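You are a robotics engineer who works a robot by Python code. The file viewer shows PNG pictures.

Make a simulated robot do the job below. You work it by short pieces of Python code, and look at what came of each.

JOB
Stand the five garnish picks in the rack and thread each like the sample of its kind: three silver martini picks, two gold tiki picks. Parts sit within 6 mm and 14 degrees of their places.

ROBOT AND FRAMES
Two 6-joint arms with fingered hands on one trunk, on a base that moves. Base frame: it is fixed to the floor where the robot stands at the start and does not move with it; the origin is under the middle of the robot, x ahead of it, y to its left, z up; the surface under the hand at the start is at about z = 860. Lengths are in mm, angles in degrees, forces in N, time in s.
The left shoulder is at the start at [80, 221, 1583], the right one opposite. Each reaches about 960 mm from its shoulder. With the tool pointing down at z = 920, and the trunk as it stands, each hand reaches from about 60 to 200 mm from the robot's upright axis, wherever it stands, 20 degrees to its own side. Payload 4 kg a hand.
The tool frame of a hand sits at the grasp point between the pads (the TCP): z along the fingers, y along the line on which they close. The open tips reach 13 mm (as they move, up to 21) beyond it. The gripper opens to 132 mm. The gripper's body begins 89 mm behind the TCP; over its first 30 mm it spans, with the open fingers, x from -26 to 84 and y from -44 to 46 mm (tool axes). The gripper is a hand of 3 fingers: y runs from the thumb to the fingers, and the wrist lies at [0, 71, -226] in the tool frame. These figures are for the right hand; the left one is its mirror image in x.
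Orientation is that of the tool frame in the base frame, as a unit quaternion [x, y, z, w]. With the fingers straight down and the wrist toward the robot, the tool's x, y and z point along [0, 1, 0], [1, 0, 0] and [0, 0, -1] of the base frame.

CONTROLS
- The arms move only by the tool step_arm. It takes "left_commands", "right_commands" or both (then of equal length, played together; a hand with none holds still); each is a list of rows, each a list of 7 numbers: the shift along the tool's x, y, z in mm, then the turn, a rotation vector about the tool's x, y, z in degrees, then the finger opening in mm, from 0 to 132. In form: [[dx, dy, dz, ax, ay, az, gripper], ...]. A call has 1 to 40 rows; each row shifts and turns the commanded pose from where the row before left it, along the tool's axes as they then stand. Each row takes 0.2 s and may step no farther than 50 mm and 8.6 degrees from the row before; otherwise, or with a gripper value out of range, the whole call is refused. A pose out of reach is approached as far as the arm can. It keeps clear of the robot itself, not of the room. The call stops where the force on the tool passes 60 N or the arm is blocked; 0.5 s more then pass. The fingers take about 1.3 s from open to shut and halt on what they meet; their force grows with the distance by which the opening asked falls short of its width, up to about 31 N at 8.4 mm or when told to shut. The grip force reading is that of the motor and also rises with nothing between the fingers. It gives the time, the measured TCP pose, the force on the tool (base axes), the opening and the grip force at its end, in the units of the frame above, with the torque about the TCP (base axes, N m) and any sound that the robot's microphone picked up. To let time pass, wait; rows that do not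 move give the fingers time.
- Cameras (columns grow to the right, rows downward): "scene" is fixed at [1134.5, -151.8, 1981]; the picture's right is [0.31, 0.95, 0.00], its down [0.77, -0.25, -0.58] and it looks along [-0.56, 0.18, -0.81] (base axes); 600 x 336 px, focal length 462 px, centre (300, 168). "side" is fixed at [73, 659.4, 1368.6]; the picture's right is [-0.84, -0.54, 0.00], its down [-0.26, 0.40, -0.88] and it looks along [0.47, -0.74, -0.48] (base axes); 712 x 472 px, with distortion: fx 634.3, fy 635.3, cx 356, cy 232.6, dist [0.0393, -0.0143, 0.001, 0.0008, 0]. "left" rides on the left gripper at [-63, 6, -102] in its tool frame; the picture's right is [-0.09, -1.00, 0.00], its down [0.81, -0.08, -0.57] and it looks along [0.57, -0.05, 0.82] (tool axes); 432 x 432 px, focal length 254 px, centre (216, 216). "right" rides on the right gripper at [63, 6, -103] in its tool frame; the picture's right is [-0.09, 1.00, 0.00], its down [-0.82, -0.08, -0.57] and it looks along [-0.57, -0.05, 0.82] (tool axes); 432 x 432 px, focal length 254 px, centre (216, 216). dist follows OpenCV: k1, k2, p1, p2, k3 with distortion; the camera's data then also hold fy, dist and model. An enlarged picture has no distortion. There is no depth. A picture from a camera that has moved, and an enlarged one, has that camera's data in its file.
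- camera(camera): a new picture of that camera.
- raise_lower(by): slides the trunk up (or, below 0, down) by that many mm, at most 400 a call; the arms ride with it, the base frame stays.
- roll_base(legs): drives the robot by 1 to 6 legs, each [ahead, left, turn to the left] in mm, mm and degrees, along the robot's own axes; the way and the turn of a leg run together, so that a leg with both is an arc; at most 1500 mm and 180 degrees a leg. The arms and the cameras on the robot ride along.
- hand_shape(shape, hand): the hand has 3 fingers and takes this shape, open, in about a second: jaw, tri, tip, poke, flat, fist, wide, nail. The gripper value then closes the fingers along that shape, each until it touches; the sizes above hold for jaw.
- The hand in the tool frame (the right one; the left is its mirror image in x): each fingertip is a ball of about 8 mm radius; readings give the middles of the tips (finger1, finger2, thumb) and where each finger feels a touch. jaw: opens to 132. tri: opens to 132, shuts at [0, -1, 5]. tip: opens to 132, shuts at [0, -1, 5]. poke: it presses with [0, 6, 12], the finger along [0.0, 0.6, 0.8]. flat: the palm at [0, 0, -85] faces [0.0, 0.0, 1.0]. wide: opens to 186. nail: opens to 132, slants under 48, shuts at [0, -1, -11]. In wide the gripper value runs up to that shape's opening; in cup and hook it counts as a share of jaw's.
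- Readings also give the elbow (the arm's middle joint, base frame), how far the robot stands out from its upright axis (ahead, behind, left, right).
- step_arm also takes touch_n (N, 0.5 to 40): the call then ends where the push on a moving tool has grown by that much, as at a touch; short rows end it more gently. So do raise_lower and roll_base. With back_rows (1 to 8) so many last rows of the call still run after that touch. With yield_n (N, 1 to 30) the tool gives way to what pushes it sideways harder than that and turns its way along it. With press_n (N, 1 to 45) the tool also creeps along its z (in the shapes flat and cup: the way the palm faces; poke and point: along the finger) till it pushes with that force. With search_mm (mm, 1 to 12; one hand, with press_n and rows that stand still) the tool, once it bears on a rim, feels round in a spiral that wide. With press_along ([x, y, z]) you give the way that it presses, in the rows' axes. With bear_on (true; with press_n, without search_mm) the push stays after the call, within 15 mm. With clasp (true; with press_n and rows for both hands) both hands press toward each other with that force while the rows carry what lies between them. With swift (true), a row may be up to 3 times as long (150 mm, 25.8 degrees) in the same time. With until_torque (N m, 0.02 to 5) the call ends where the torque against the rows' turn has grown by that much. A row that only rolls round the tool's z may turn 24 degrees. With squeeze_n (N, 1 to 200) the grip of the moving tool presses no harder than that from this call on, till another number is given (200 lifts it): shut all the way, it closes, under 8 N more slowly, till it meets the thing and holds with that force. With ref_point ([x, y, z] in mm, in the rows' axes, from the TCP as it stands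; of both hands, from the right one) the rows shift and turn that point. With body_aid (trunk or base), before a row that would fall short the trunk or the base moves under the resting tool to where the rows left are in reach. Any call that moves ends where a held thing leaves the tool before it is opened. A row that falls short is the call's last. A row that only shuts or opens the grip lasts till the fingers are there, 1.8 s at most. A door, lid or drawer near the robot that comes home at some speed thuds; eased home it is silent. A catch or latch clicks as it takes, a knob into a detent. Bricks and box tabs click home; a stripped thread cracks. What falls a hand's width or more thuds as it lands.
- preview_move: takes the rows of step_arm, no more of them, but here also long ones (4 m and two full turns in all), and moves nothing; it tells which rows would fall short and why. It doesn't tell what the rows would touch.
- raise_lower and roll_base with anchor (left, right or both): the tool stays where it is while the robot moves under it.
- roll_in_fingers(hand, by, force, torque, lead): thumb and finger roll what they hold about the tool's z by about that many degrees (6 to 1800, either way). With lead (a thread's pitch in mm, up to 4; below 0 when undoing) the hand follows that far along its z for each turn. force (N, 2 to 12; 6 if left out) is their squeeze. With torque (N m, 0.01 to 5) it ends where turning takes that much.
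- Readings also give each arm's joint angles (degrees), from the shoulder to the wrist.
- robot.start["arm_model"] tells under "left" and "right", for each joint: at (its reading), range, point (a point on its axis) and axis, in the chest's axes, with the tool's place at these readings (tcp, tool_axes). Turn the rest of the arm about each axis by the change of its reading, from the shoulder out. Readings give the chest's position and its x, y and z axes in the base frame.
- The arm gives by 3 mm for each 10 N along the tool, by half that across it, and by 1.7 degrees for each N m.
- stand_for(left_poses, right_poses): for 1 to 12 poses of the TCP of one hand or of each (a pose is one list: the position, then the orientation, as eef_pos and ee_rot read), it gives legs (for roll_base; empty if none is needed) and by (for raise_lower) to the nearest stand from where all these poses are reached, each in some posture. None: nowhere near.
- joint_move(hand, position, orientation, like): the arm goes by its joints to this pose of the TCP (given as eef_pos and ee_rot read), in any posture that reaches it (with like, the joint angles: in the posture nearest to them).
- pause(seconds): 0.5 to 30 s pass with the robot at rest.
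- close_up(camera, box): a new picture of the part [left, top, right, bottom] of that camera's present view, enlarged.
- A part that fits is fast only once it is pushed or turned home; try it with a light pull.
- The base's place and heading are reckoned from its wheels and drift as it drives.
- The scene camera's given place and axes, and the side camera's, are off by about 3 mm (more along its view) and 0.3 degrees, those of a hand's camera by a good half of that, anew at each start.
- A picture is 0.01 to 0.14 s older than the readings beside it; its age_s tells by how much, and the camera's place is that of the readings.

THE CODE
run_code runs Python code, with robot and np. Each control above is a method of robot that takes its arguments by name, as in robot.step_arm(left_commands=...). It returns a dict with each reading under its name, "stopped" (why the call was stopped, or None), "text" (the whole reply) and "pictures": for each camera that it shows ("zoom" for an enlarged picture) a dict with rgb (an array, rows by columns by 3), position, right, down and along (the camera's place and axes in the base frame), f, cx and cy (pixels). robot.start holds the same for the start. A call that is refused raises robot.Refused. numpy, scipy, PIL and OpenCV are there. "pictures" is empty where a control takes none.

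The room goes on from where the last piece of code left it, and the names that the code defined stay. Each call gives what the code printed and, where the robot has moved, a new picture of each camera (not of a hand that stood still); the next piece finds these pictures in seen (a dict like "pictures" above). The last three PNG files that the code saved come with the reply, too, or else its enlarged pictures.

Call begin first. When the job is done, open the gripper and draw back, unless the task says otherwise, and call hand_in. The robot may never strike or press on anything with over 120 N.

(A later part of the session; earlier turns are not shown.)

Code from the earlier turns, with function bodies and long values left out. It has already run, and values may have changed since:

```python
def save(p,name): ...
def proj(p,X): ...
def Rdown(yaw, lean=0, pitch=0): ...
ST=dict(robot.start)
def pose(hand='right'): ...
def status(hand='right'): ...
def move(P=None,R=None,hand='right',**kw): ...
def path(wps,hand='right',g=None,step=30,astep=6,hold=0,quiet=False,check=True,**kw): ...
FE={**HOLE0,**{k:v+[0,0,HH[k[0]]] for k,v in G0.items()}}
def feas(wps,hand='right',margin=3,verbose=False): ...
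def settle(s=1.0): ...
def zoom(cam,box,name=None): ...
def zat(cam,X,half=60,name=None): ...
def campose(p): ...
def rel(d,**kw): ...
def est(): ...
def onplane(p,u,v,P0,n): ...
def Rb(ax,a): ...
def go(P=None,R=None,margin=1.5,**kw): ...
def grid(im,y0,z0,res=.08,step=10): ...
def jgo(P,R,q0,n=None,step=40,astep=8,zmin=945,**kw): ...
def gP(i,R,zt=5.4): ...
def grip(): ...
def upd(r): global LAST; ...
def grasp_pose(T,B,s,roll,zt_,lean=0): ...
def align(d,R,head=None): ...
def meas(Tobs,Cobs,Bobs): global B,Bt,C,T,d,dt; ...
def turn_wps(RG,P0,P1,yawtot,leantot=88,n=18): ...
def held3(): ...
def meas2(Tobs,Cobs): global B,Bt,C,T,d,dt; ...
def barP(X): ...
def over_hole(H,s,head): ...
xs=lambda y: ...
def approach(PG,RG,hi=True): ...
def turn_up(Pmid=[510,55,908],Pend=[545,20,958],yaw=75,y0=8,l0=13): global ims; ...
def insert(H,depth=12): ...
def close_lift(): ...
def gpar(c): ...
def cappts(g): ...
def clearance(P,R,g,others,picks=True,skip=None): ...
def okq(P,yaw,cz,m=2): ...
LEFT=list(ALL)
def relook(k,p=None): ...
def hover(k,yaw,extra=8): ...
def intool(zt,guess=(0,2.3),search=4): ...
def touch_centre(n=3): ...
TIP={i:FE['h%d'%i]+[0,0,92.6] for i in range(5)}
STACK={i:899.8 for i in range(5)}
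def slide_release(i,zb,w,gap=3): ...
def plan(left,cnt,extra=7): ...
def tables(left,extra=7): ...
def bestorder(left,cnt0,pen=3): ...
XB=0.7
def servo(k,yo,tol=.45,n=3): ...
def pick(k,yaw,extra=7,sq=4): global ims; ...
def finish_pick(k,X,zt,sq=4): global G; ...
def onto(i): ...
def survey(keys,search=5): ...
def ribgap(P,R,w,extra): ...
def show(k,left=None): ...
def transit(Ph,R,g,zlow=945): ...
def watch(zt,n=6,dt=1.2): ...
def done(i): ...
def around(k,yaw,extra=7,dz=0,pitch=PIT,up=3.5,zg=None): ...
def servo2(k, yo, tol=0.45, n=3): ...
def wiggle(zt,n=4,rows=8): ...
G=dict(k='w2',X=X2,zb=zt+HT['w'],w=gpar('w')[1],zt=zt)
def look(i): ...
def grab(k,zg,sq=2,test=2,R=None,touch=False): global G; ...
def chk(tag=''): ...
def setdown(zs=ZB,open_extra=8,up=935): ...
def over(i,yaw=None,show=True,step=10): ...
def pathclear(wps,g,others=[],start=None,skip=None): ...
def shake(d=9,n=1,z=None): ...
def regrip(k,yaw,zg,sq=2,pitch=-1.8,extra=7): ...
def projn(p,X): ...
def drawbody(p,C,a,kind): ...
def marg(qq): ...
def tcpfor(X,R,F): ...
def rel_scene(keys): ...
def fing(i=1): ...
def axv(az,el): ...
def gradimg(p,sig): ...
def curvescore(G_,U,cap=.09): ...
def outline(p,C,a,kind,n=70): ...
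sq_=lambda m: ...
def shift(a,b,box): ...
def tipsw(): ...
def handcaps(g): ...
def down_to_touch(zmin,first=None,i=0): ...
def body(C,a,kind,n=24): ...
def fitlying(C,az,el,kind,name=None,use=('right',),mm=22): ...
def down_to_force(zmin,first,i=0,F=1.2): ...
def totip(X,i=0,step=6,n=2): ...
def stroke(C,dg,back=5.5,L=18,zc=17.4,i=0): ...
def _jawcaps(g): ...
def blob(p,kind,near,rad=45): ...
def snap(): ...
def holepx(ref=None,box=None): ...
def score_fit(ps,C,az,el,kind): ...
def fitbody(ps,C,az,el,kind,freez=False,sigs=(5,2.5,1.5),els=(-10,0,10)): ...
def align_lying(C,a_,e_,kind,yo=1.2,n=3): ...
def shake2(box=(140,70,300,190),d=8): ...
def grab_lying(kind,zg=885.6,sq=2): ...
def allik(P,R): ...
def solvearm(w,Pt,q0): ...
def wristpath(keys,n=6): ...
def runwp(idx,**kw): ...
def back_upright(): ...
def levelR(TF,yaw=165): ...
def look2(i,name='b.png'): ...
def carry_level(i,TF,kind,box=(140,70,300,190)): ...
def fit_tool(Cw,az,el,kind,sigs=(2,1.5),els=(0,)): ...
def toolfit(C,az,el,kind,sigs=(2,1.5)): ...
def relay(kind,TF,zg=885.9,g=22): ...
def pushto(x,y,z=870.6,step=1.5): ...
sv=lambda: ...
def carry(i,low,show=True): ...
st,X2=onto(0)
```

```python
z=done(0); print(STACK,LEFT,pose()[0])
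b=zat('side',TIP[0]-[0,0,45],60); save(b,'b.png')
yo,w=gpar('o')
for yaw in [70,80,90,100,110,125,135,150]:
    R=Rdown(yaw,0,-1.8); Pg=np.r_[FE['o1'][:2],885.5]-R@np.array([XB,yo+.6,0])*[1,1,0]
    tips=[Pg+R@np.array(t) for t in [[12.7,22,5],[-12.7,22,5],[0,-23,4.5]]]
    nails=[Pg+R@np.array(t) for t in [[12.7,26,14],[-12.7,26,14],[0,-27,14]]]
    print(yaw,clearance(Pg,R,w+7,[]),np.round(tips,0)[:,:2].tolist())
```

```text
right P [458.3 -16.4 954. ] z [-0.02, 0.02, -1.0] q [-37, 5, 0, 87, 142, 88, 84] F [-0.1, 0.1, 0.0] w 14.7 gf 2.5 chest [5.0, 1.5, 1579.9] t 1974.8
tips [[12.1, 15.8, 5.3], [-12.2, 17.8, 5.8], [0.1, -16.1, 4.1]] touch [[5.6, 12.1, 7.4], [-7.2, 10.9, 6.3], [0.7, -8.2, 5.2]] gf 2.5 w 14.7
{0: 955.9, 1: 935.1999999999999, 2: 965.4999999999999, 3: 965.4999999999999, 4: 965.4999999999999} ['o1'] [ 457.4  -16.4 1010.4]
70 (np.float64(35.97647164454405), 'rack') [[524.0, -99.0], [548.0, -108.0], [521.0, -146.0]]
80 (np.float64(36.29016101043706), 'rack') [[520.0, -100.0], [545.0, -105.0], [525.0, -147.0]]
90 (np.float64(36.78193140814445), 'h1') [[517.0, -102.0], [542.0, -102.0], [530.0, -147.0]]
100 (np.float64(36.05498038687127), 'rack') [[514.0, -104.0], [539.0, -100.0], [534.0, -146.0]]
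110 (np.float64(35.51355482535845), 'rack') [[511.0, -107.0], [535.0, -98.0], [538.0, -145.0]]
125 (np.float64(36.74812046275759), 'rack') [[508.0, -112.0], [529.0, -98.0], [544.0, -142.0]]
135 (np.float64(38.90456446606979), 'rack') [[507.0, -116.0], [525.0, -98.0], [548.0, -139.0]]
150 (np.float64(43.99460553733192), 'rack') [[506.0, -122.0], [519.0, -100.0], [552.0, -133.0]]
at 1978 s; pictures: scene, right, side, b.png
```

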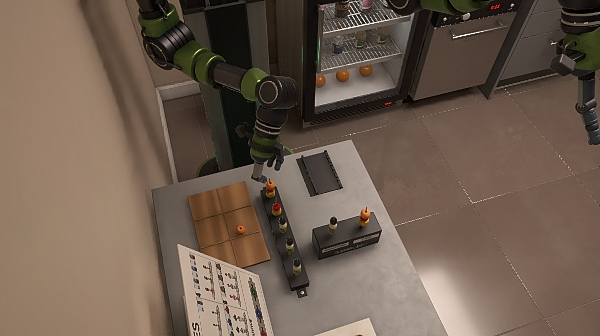

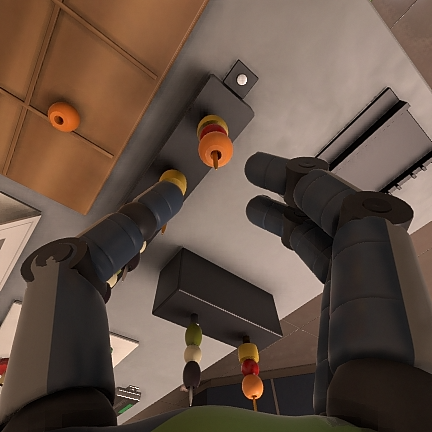

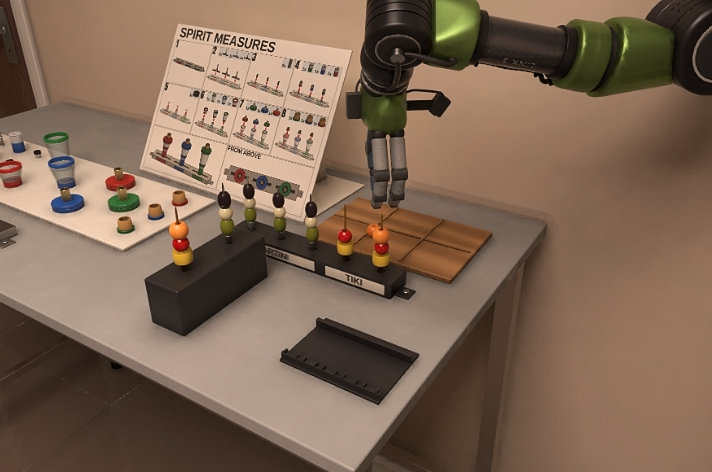

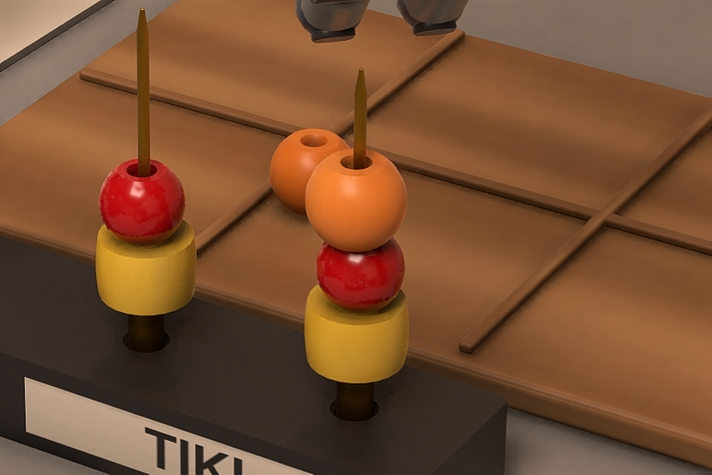

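```python
zg,z=around('o1',125,pitch=-1.8,zg=888.2,up=2.5); save(z,'c.png'); print(pose()[0],ST['right_wrist_force'])
```

```text
servo z 910.8 err [0.5 0. ] r 3.7 s 0.28
tips [[12.0, 21.7, 4.9], [-12.0, 22.1, 4.8], [0.0, -22.7, 3.9]] touch None gf 0.0 w 27.8
  servo z 891.7 err [0.3 1. ] r 3.8 s 0.28
  servo z 891.7 err [0.3 1. ] r 3.8 s 0.28
  servo z 891.0 err [-0.9 -0.7] r 3.8 s 0.28
[ 531.8 -121.2  890. ] [0.3, -0.1, 0.0]
at 1988 s; pictures: scene, right, side, c.png
```

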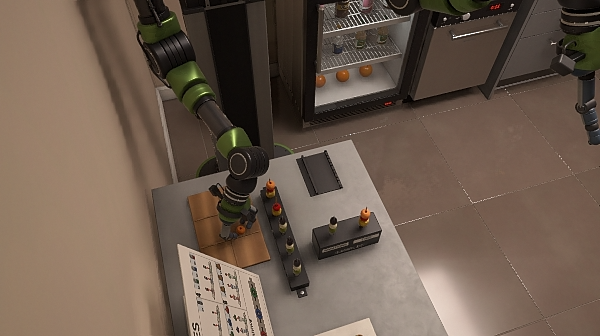

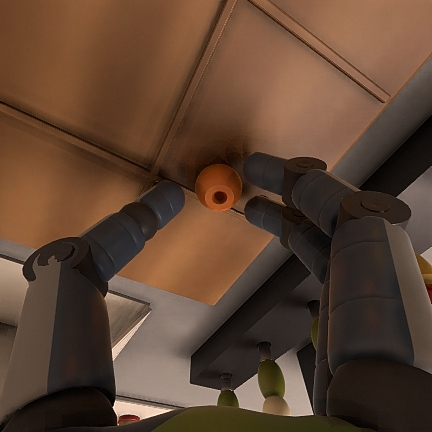

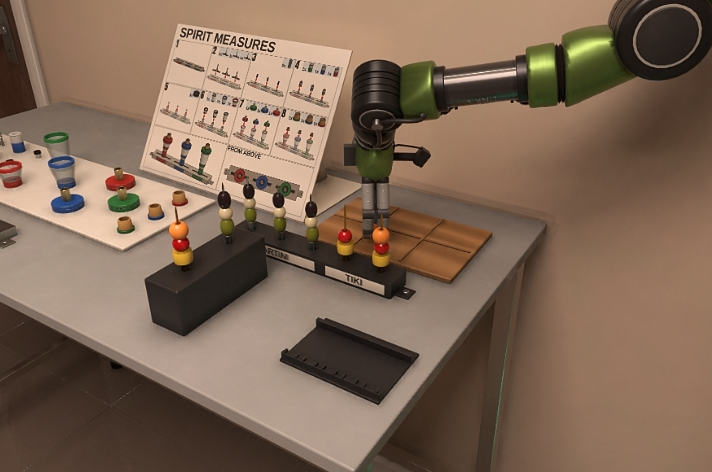

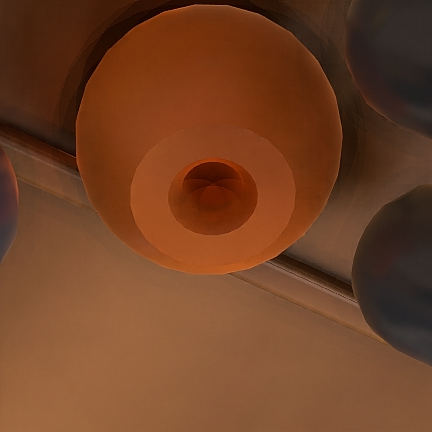

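```python
grab('o1',888.0,sq=2,test=1)
P=pose()[0]; move([503,-113,P[2]+.5],None,step=5,quiet=True); chk('shifted')
```

```text
at [ 531.1 -121.2  888.5] touch None [-0.4, 0.5, -0.8] [ 1.8  2.7 -2.3]
  shut [ 0.2  2.2 -2.3]
tips [[11.8, 14.7, 4.3], [-12.4, 16.0, 4.7], [-0.5, -16.8, 4.6]] touch [[5.9, 9.9, 7.1], [-6.6, 10.4, 6.6], [-0.5, -8.8, 5.9]] gf 2.0 w 14.8
  t 2.1 [0.3 2.2] s 0.28 z 891.1 w 14.8 gf 1.6 True
  G {'k': 'o1', 'X': array([ 0.5,  2.3, -2.6]), 'zb': np.float64(18.0705843340807), 'w': np.float64(20.997272501841024), 'zt': np.float64(-2.6294156659193444), 'pitch': -1.7015994175991094, 'off': array([0.6, 0.2, 0. ])}
shifted t 1995.5 [0.52 2.26] s 0.28 z 893.0 w 14.8 [[11.8, 14.7, 4.3], [-12.4, 16.0, 4.7], [-0.5, -16.8, 4.6]] True
at 1996 s; pictures: scene, right, side, a.png
```

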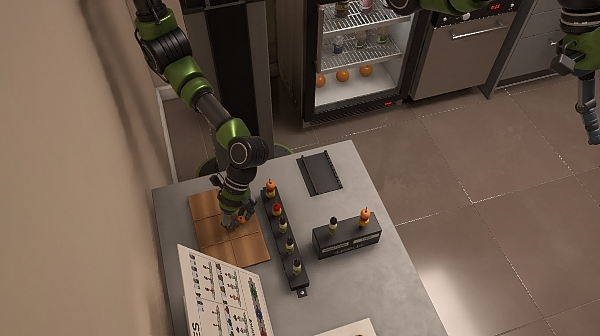

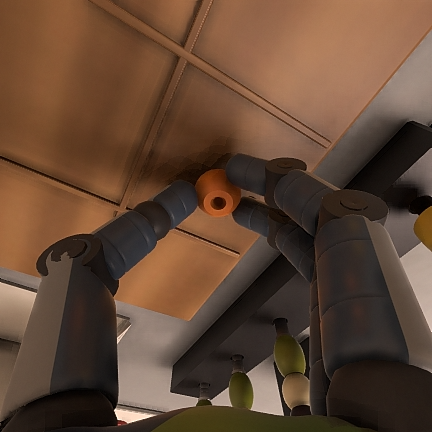

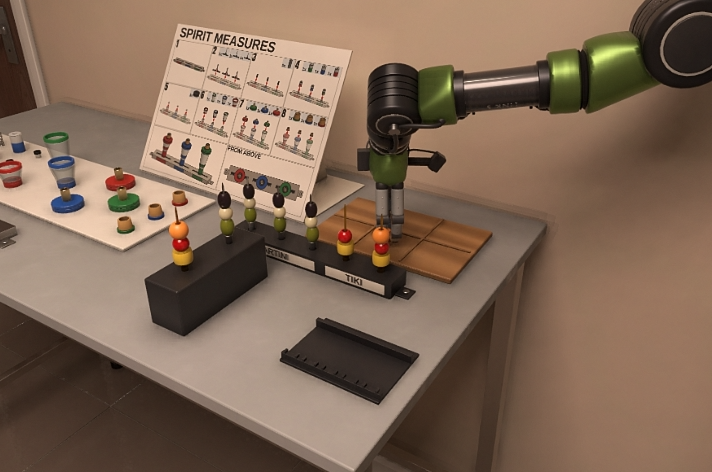

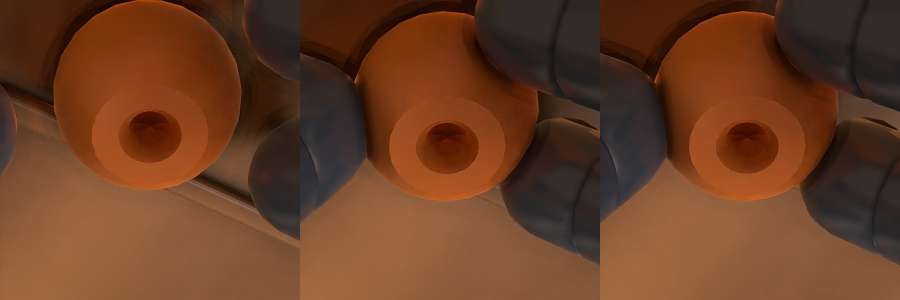

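```python
setdown(up=912)
regrip('o1',125,885.5)
rel([0,0,2],step=2,quiet=True)
m=shake(d=8,n=2)
```

```text
down at [ 502.1 -114.9  888. ] want 887.7705843340807 [-0.1, 0.0, 0.2] [ 0.4  2.3 -2.6]
o1 [0.9 0.9 0. ] 0.28 | 
  now o1 [ 501.3 -112.5  890.7]
  servo z 911.8 err [ 0.3 -0.2] r 3.7 s 0.28
  servo z 888.4 err [0.3 0.4] r 3.7 s 0.28
  at [ 503.8 -116.2  885.4] touch None [-0.9, 0.3, 0.0] [ 0.4  3.5 -5.3]
  shut [-0.   1.5 -5.3]
tips [[12.4, 13.9, 6.6], [-11.5, 16.2, 5.4], [0.2, -18.1, 4.3]] touch [[6.1, 9.5, 5.8], [-7.7, 10.9, 6.0], [-0.7, -10.2, 5.0]] gf 2.1 w 14.6
  t 1.9 [-0.   1.5] s 0.28 z 889.7 w 14.6 gf 1.6 True
  G {'k': 'o1', 'X': array([ 0.3,  1.5, -5.8]), 'zb': np.float64(14.853700791237033), 'w': np.float64(20.997272501841024), 'zt': np.float64(-5.846299208763012), 'pitch': -1.7015994175991094, 'off': array([0.1, 0.7, 0. ])}
  s0 t 2011.5 [0.28 1.46] s 0.28 z 892.0 w 14.6 [[12.4, 13.9, 6.6], [-11.5, 16.2, 5.4], [0.2, -18.1, 4.3]] True
[0.28 1.46] [0.28 1.46] [0.28 1.46] [0.28 1.46] [0.28 1.46] [0.28 1.46] [0.28 1.46] [0.36 1.54] [0.28 1.46] [0.28 1.46]  max 0.08
tips [[12.4, 13.9, 6.6], [-11.5, 16.2, 5.4], [0.2, -18.1, 4.3]] touch [[5.7, 9.4, 6.3], [-6.9, 11.0, 5.9], [0.7, -10.5, 5.0]] gf 1.8 w 14.6
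at 2019 s; pictures: scene, side, a.png
```

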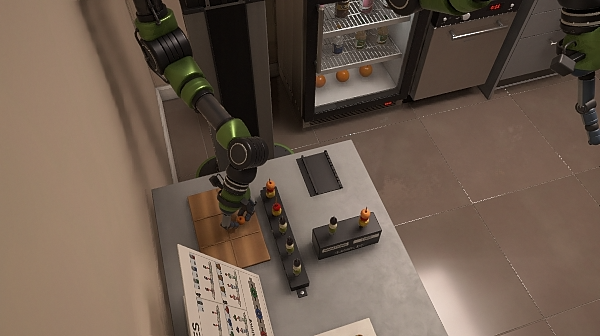

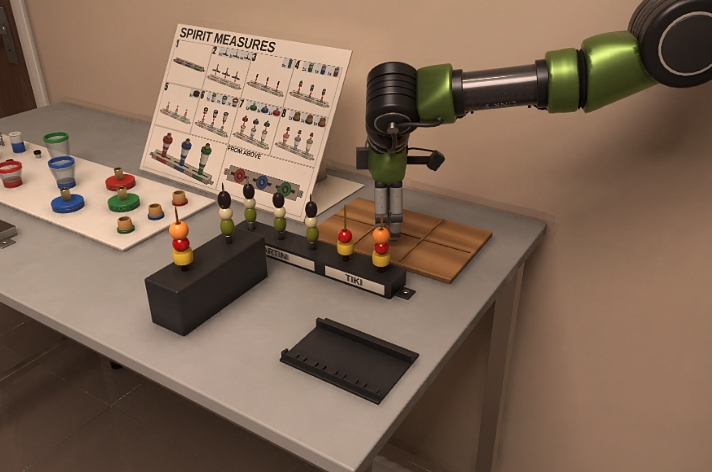

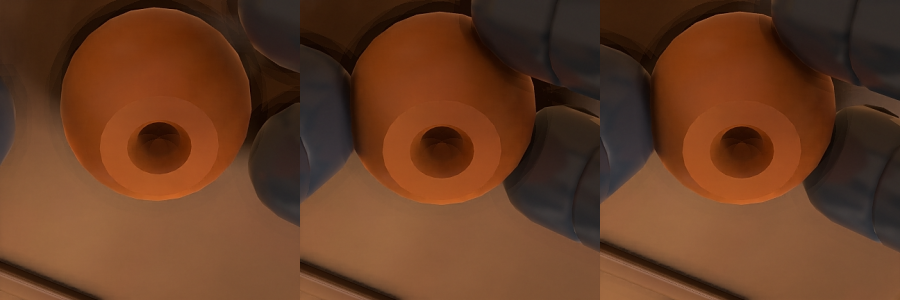

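```python
G['off']=np.array([0.1,0.1,0])
carry(1,[[505,-105,900]])
```

```text
[516.5 -16.4 996.2] (11.7, 'h1', [514.0, -39.0, 1002.0])
  leg0 t 2020.0 [0.28 1.46] s 0.28 z 899.8 w 14.6 [[12.4, 13.9, 6.6], [-11.5, 16.2, 5.4], [0.2, -18.1, 4.3]] True
  leg1 t 2021.6 [0.28 1.46] s 0.28 z 933.8 w 14.6 [[12.4, 13.9, 6.6], [-11.5, 16.2, 5.4], [0.2, -18.1, 4.3]] True
  leg2 t 2024.2 [0.28 1.46] s 0.28 z 1003.1 w 14.6 [[12.4, 13.9, 6.6], [-11.5, 16.2, 5.4], [0.2, -18.1, 4.3]] True
  leg3 t 2027.2 [0.28 1.46] s 0.28 z 1002.2 w 14.6 [[12.4, 13.9, 6.6], [-11.5, 16.2, 5.4], [0.2, -18.1, 4.3]] True
  over t 2028.2 [0.28 1.46] s 0.28 z 995.1 w 14.6 [[12.4, 13.9, 6.6], [-11.5, 16.2, 5.4], [0.2, -18.1, 4.3]] True
  aim [516.5 -16.4 996.2] at [517.  -16.2 995.7]
at 2031 s; pictures: scene, right, side, b.png
```

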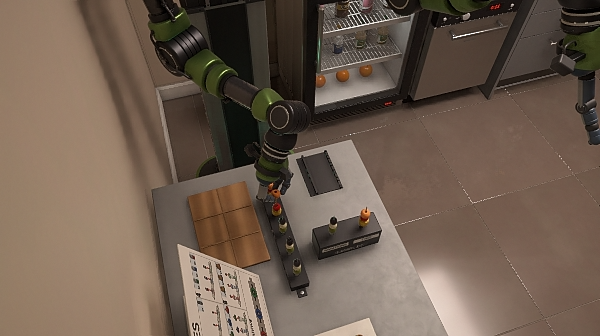

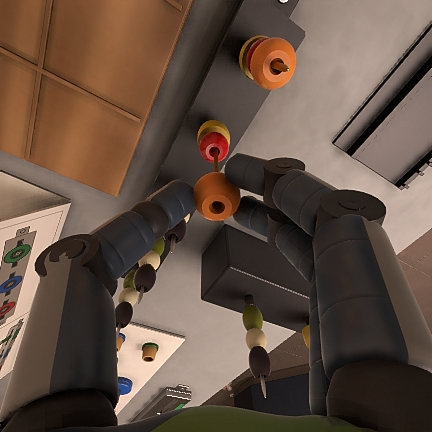

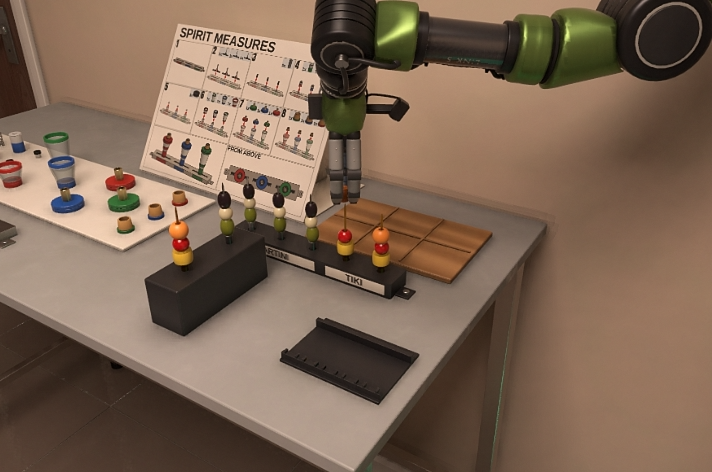

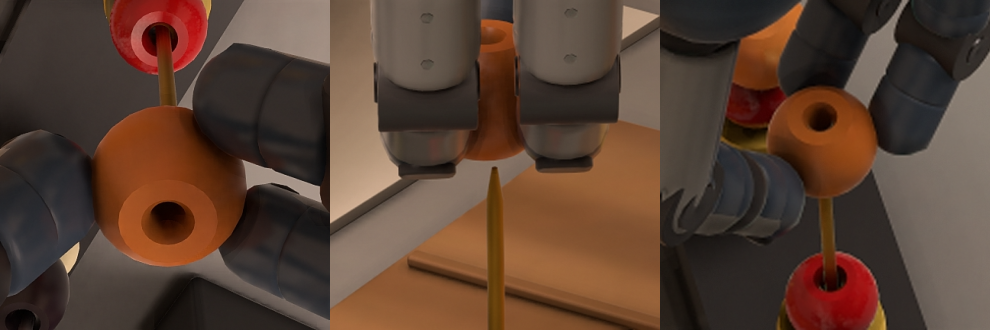

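```python
st,X2=onto(1); print(st,X2,ST['right_wrist_force'])
```

```text
tips [[12.4, 13.9, 6.6], [-11.5, 16.2, 5.4], [0.2, -18.1, 4.3]] touch [[5.6, 8.9, 5.5], [-6.9, 11.1, 6.4], [-0.2, -9.6, 4.2]] gf 2.0 w 14.6
  in tool after [ 0.3  1.5 -5.8] s 0.28
None [ 0.3  1.5 -5.8] [0.2, 1.2, -0.2]
at 2036 s; pictures: scene, right, side, c.png
```

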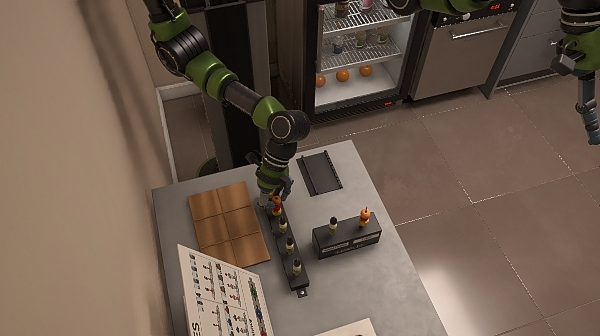

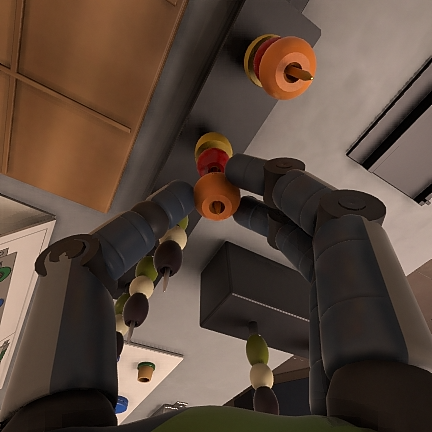

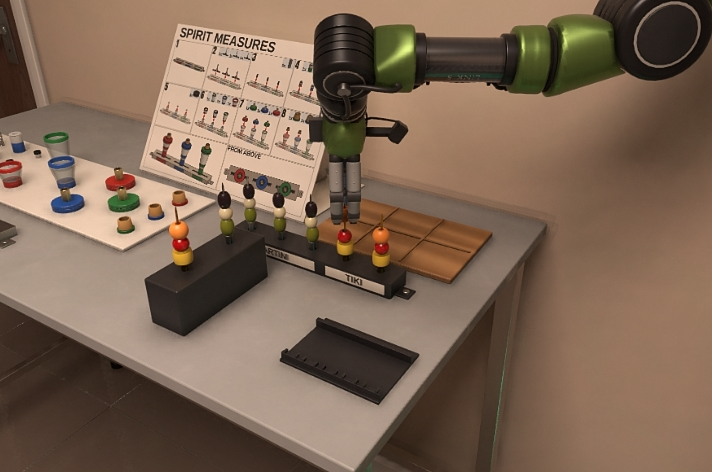

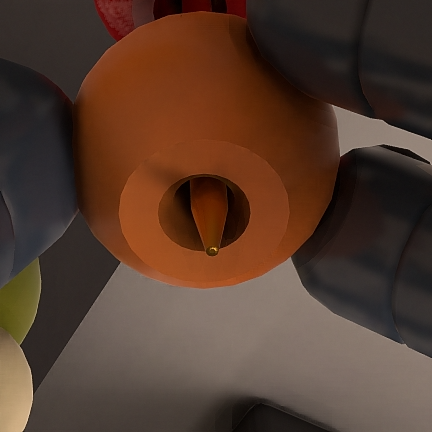

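```python
P,R=pose(); cs=[clearance(np.r_[P[:2],z],R,G['w']+9,[],skip=1) for z in [965,953]]; print(cs)
assert min(c[0] for c in cs)>2
z=done(1); print(STACK,LEFT,pose()[0])
wps=[([515,-20,1050],None),([450,-130,1110],Rdown(125))]
assert feas(wps,margin=1)
path(wps,step=18,astep=4,quiet=True)
move(g=100,quiet=True); settle(2); status()
save(zoom('side',[140,175,420,345]),'a.png')
save(zoom('scene',[235,165,405,305]),'b.png')
```

```text
[(np.float64(18.572244069101345), 'h0'), (np.float64(16.52032067485866), 'h0')]
right P [515.5 -15.8 950.4] z [-0.02, 0.03, -1.0] q [-33, 14, 0, 74, 142, 88, 89] F [0.7, 0.1, -0.3] w 14.6 gf 2.0 chest [5.6, 2.2, 1579.9] t 2037.9
tips [[12.4, 13.9, 6.6], [-11.5, 16.2, 5.4], [0.2, -18.1, 4.3]] touch [[6.1, 9.2, 5.8], [-6.8, 10.4, 5.6], [-0.2, -10.4, 4.1]] gf 2.0 w 14.6
{0: 955.9, 1: 955.9, 2: 965.4999999999999, 3: 965.4999999999999, 4: 965.4999999999999} [] [ 515.4  -14.8 1012.6]
right P [ 449.5 -129.8 1109.2] z [-0.0, -0.0, -1.0] q [-25, 0, 0, 118, 139, 105, 64] F [-0.4, -0.3, 0.1] w 101.0 gf 0.0 chest [5.2, 1.7, 1579.9] t 2047.0
at 2047 s; pictures: scene, right, side, a.png, b.png
```

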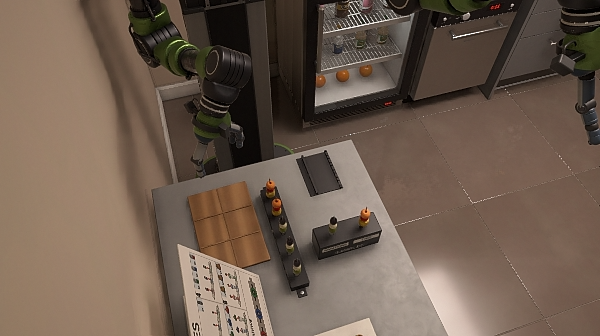

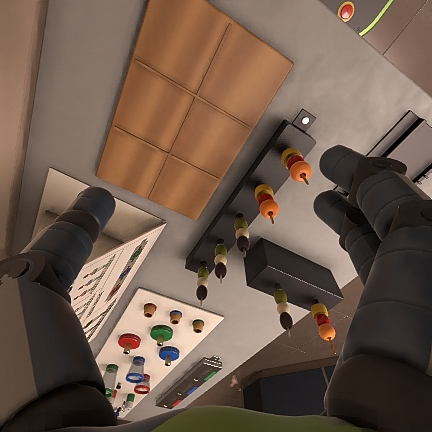

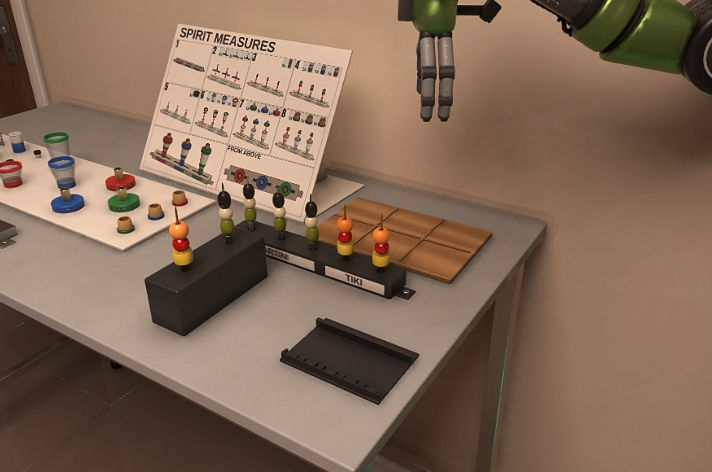

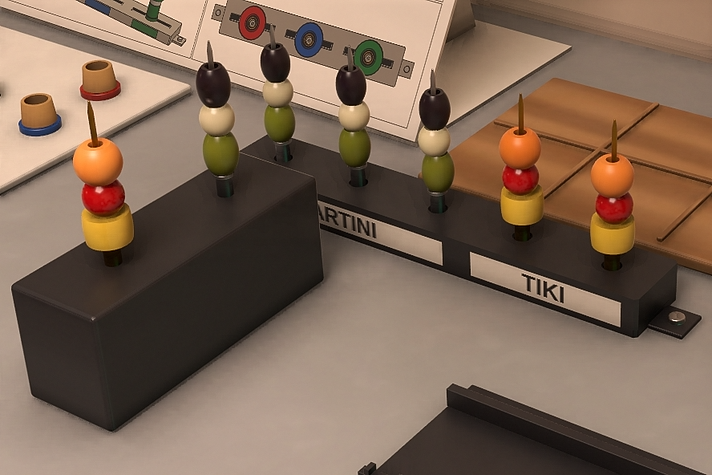

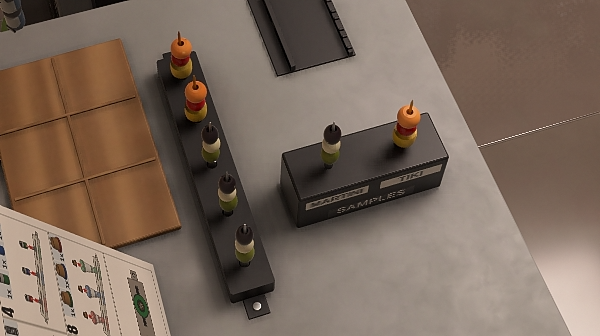

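```python
ims=[]
pts=[np.array([TIP[i][0],TIP[i][1],932.]) for i in range(5)]
for X in pts:
    z=zat('side',X,42); m=np.array(z['rgb']).copy(); 
    import cv2
    for zz in [885.8,978]:
        u,v=proj(z,np.r_[X[:2],zz]); cv2.drawMarker(m,(int(round(u)),int(round(v))),(0,255,255),cv2.MARKER_CROSS,14,1)
    h,w_=m.shape[:2]; ims.append(m[:,w_//2-110:w_//2+110])
for box in [[227-45,215-32,227+45,215+32],[180-55,238-40,180+55,238+40]]:
    m=np.array(zoom('side',box)['rgb']); h,w_=m.shape[:2]; ims.append(m[:,w_//2-110:w_//2+110])
from PIL import Image
H=min(m.shape[0] for m in ims)
Image.fromarray(np.hstack([m[:H] for m in ims]).astype(np.uint8)).save('a.png')
out=[]
for c in ['side','scene']:
    a=np.array(robot.start['pictures'][c]['rgb']); b=np.array(robot.camera(camera=c)['pictures'][c]['rgb'])
    o=np.hstack([a,((a.astype(float)+b)/2).astype(np.uint8)]); Image.fromarray(o).save(c+'_cmp.png')
print(ST.get('left_gripper_width'),pose('left')[0])
```

```text
132.0 [ 875.3  419.1 1507.1]
at 2047 s; pictures: a.png, side_cmp.png, scene_cmp.png
```

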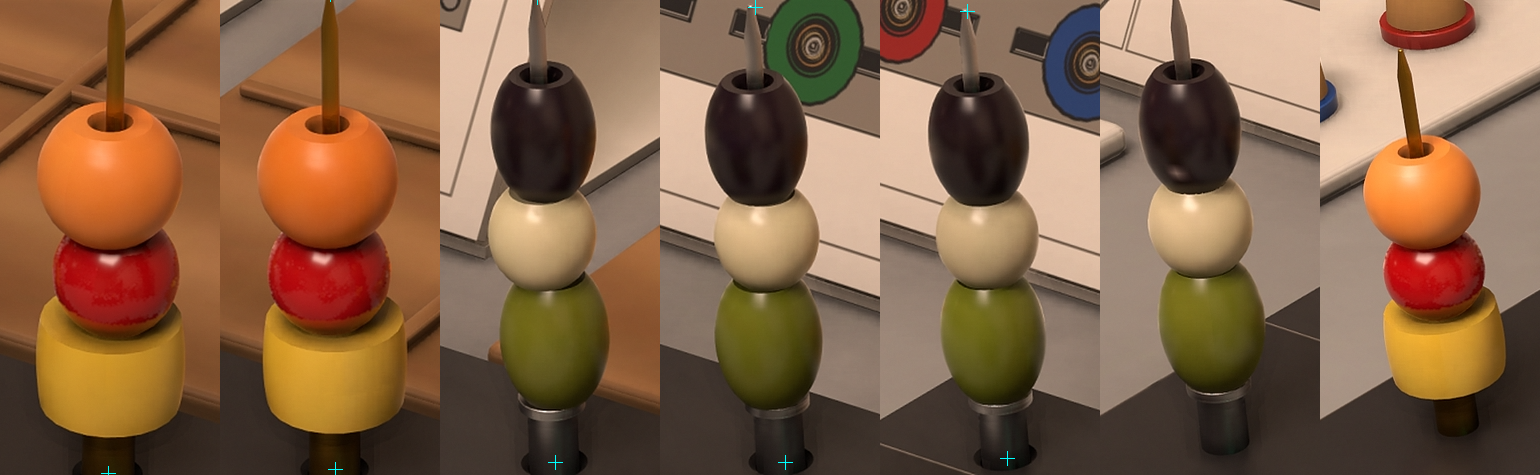

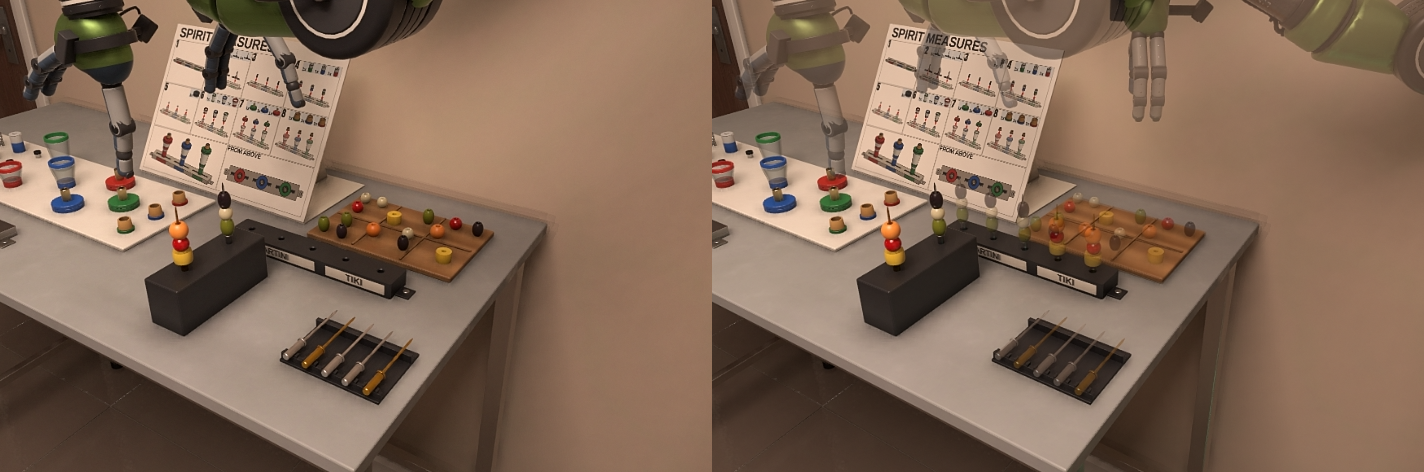

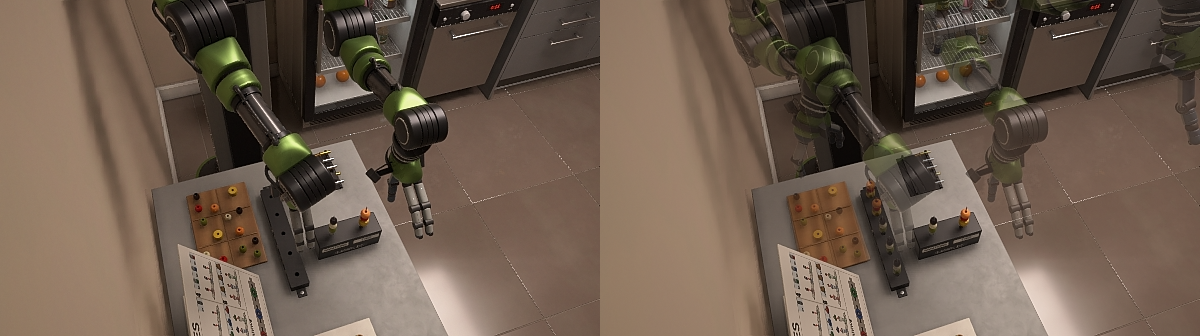

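Request:
hand_in()

```text
Handed in.
```

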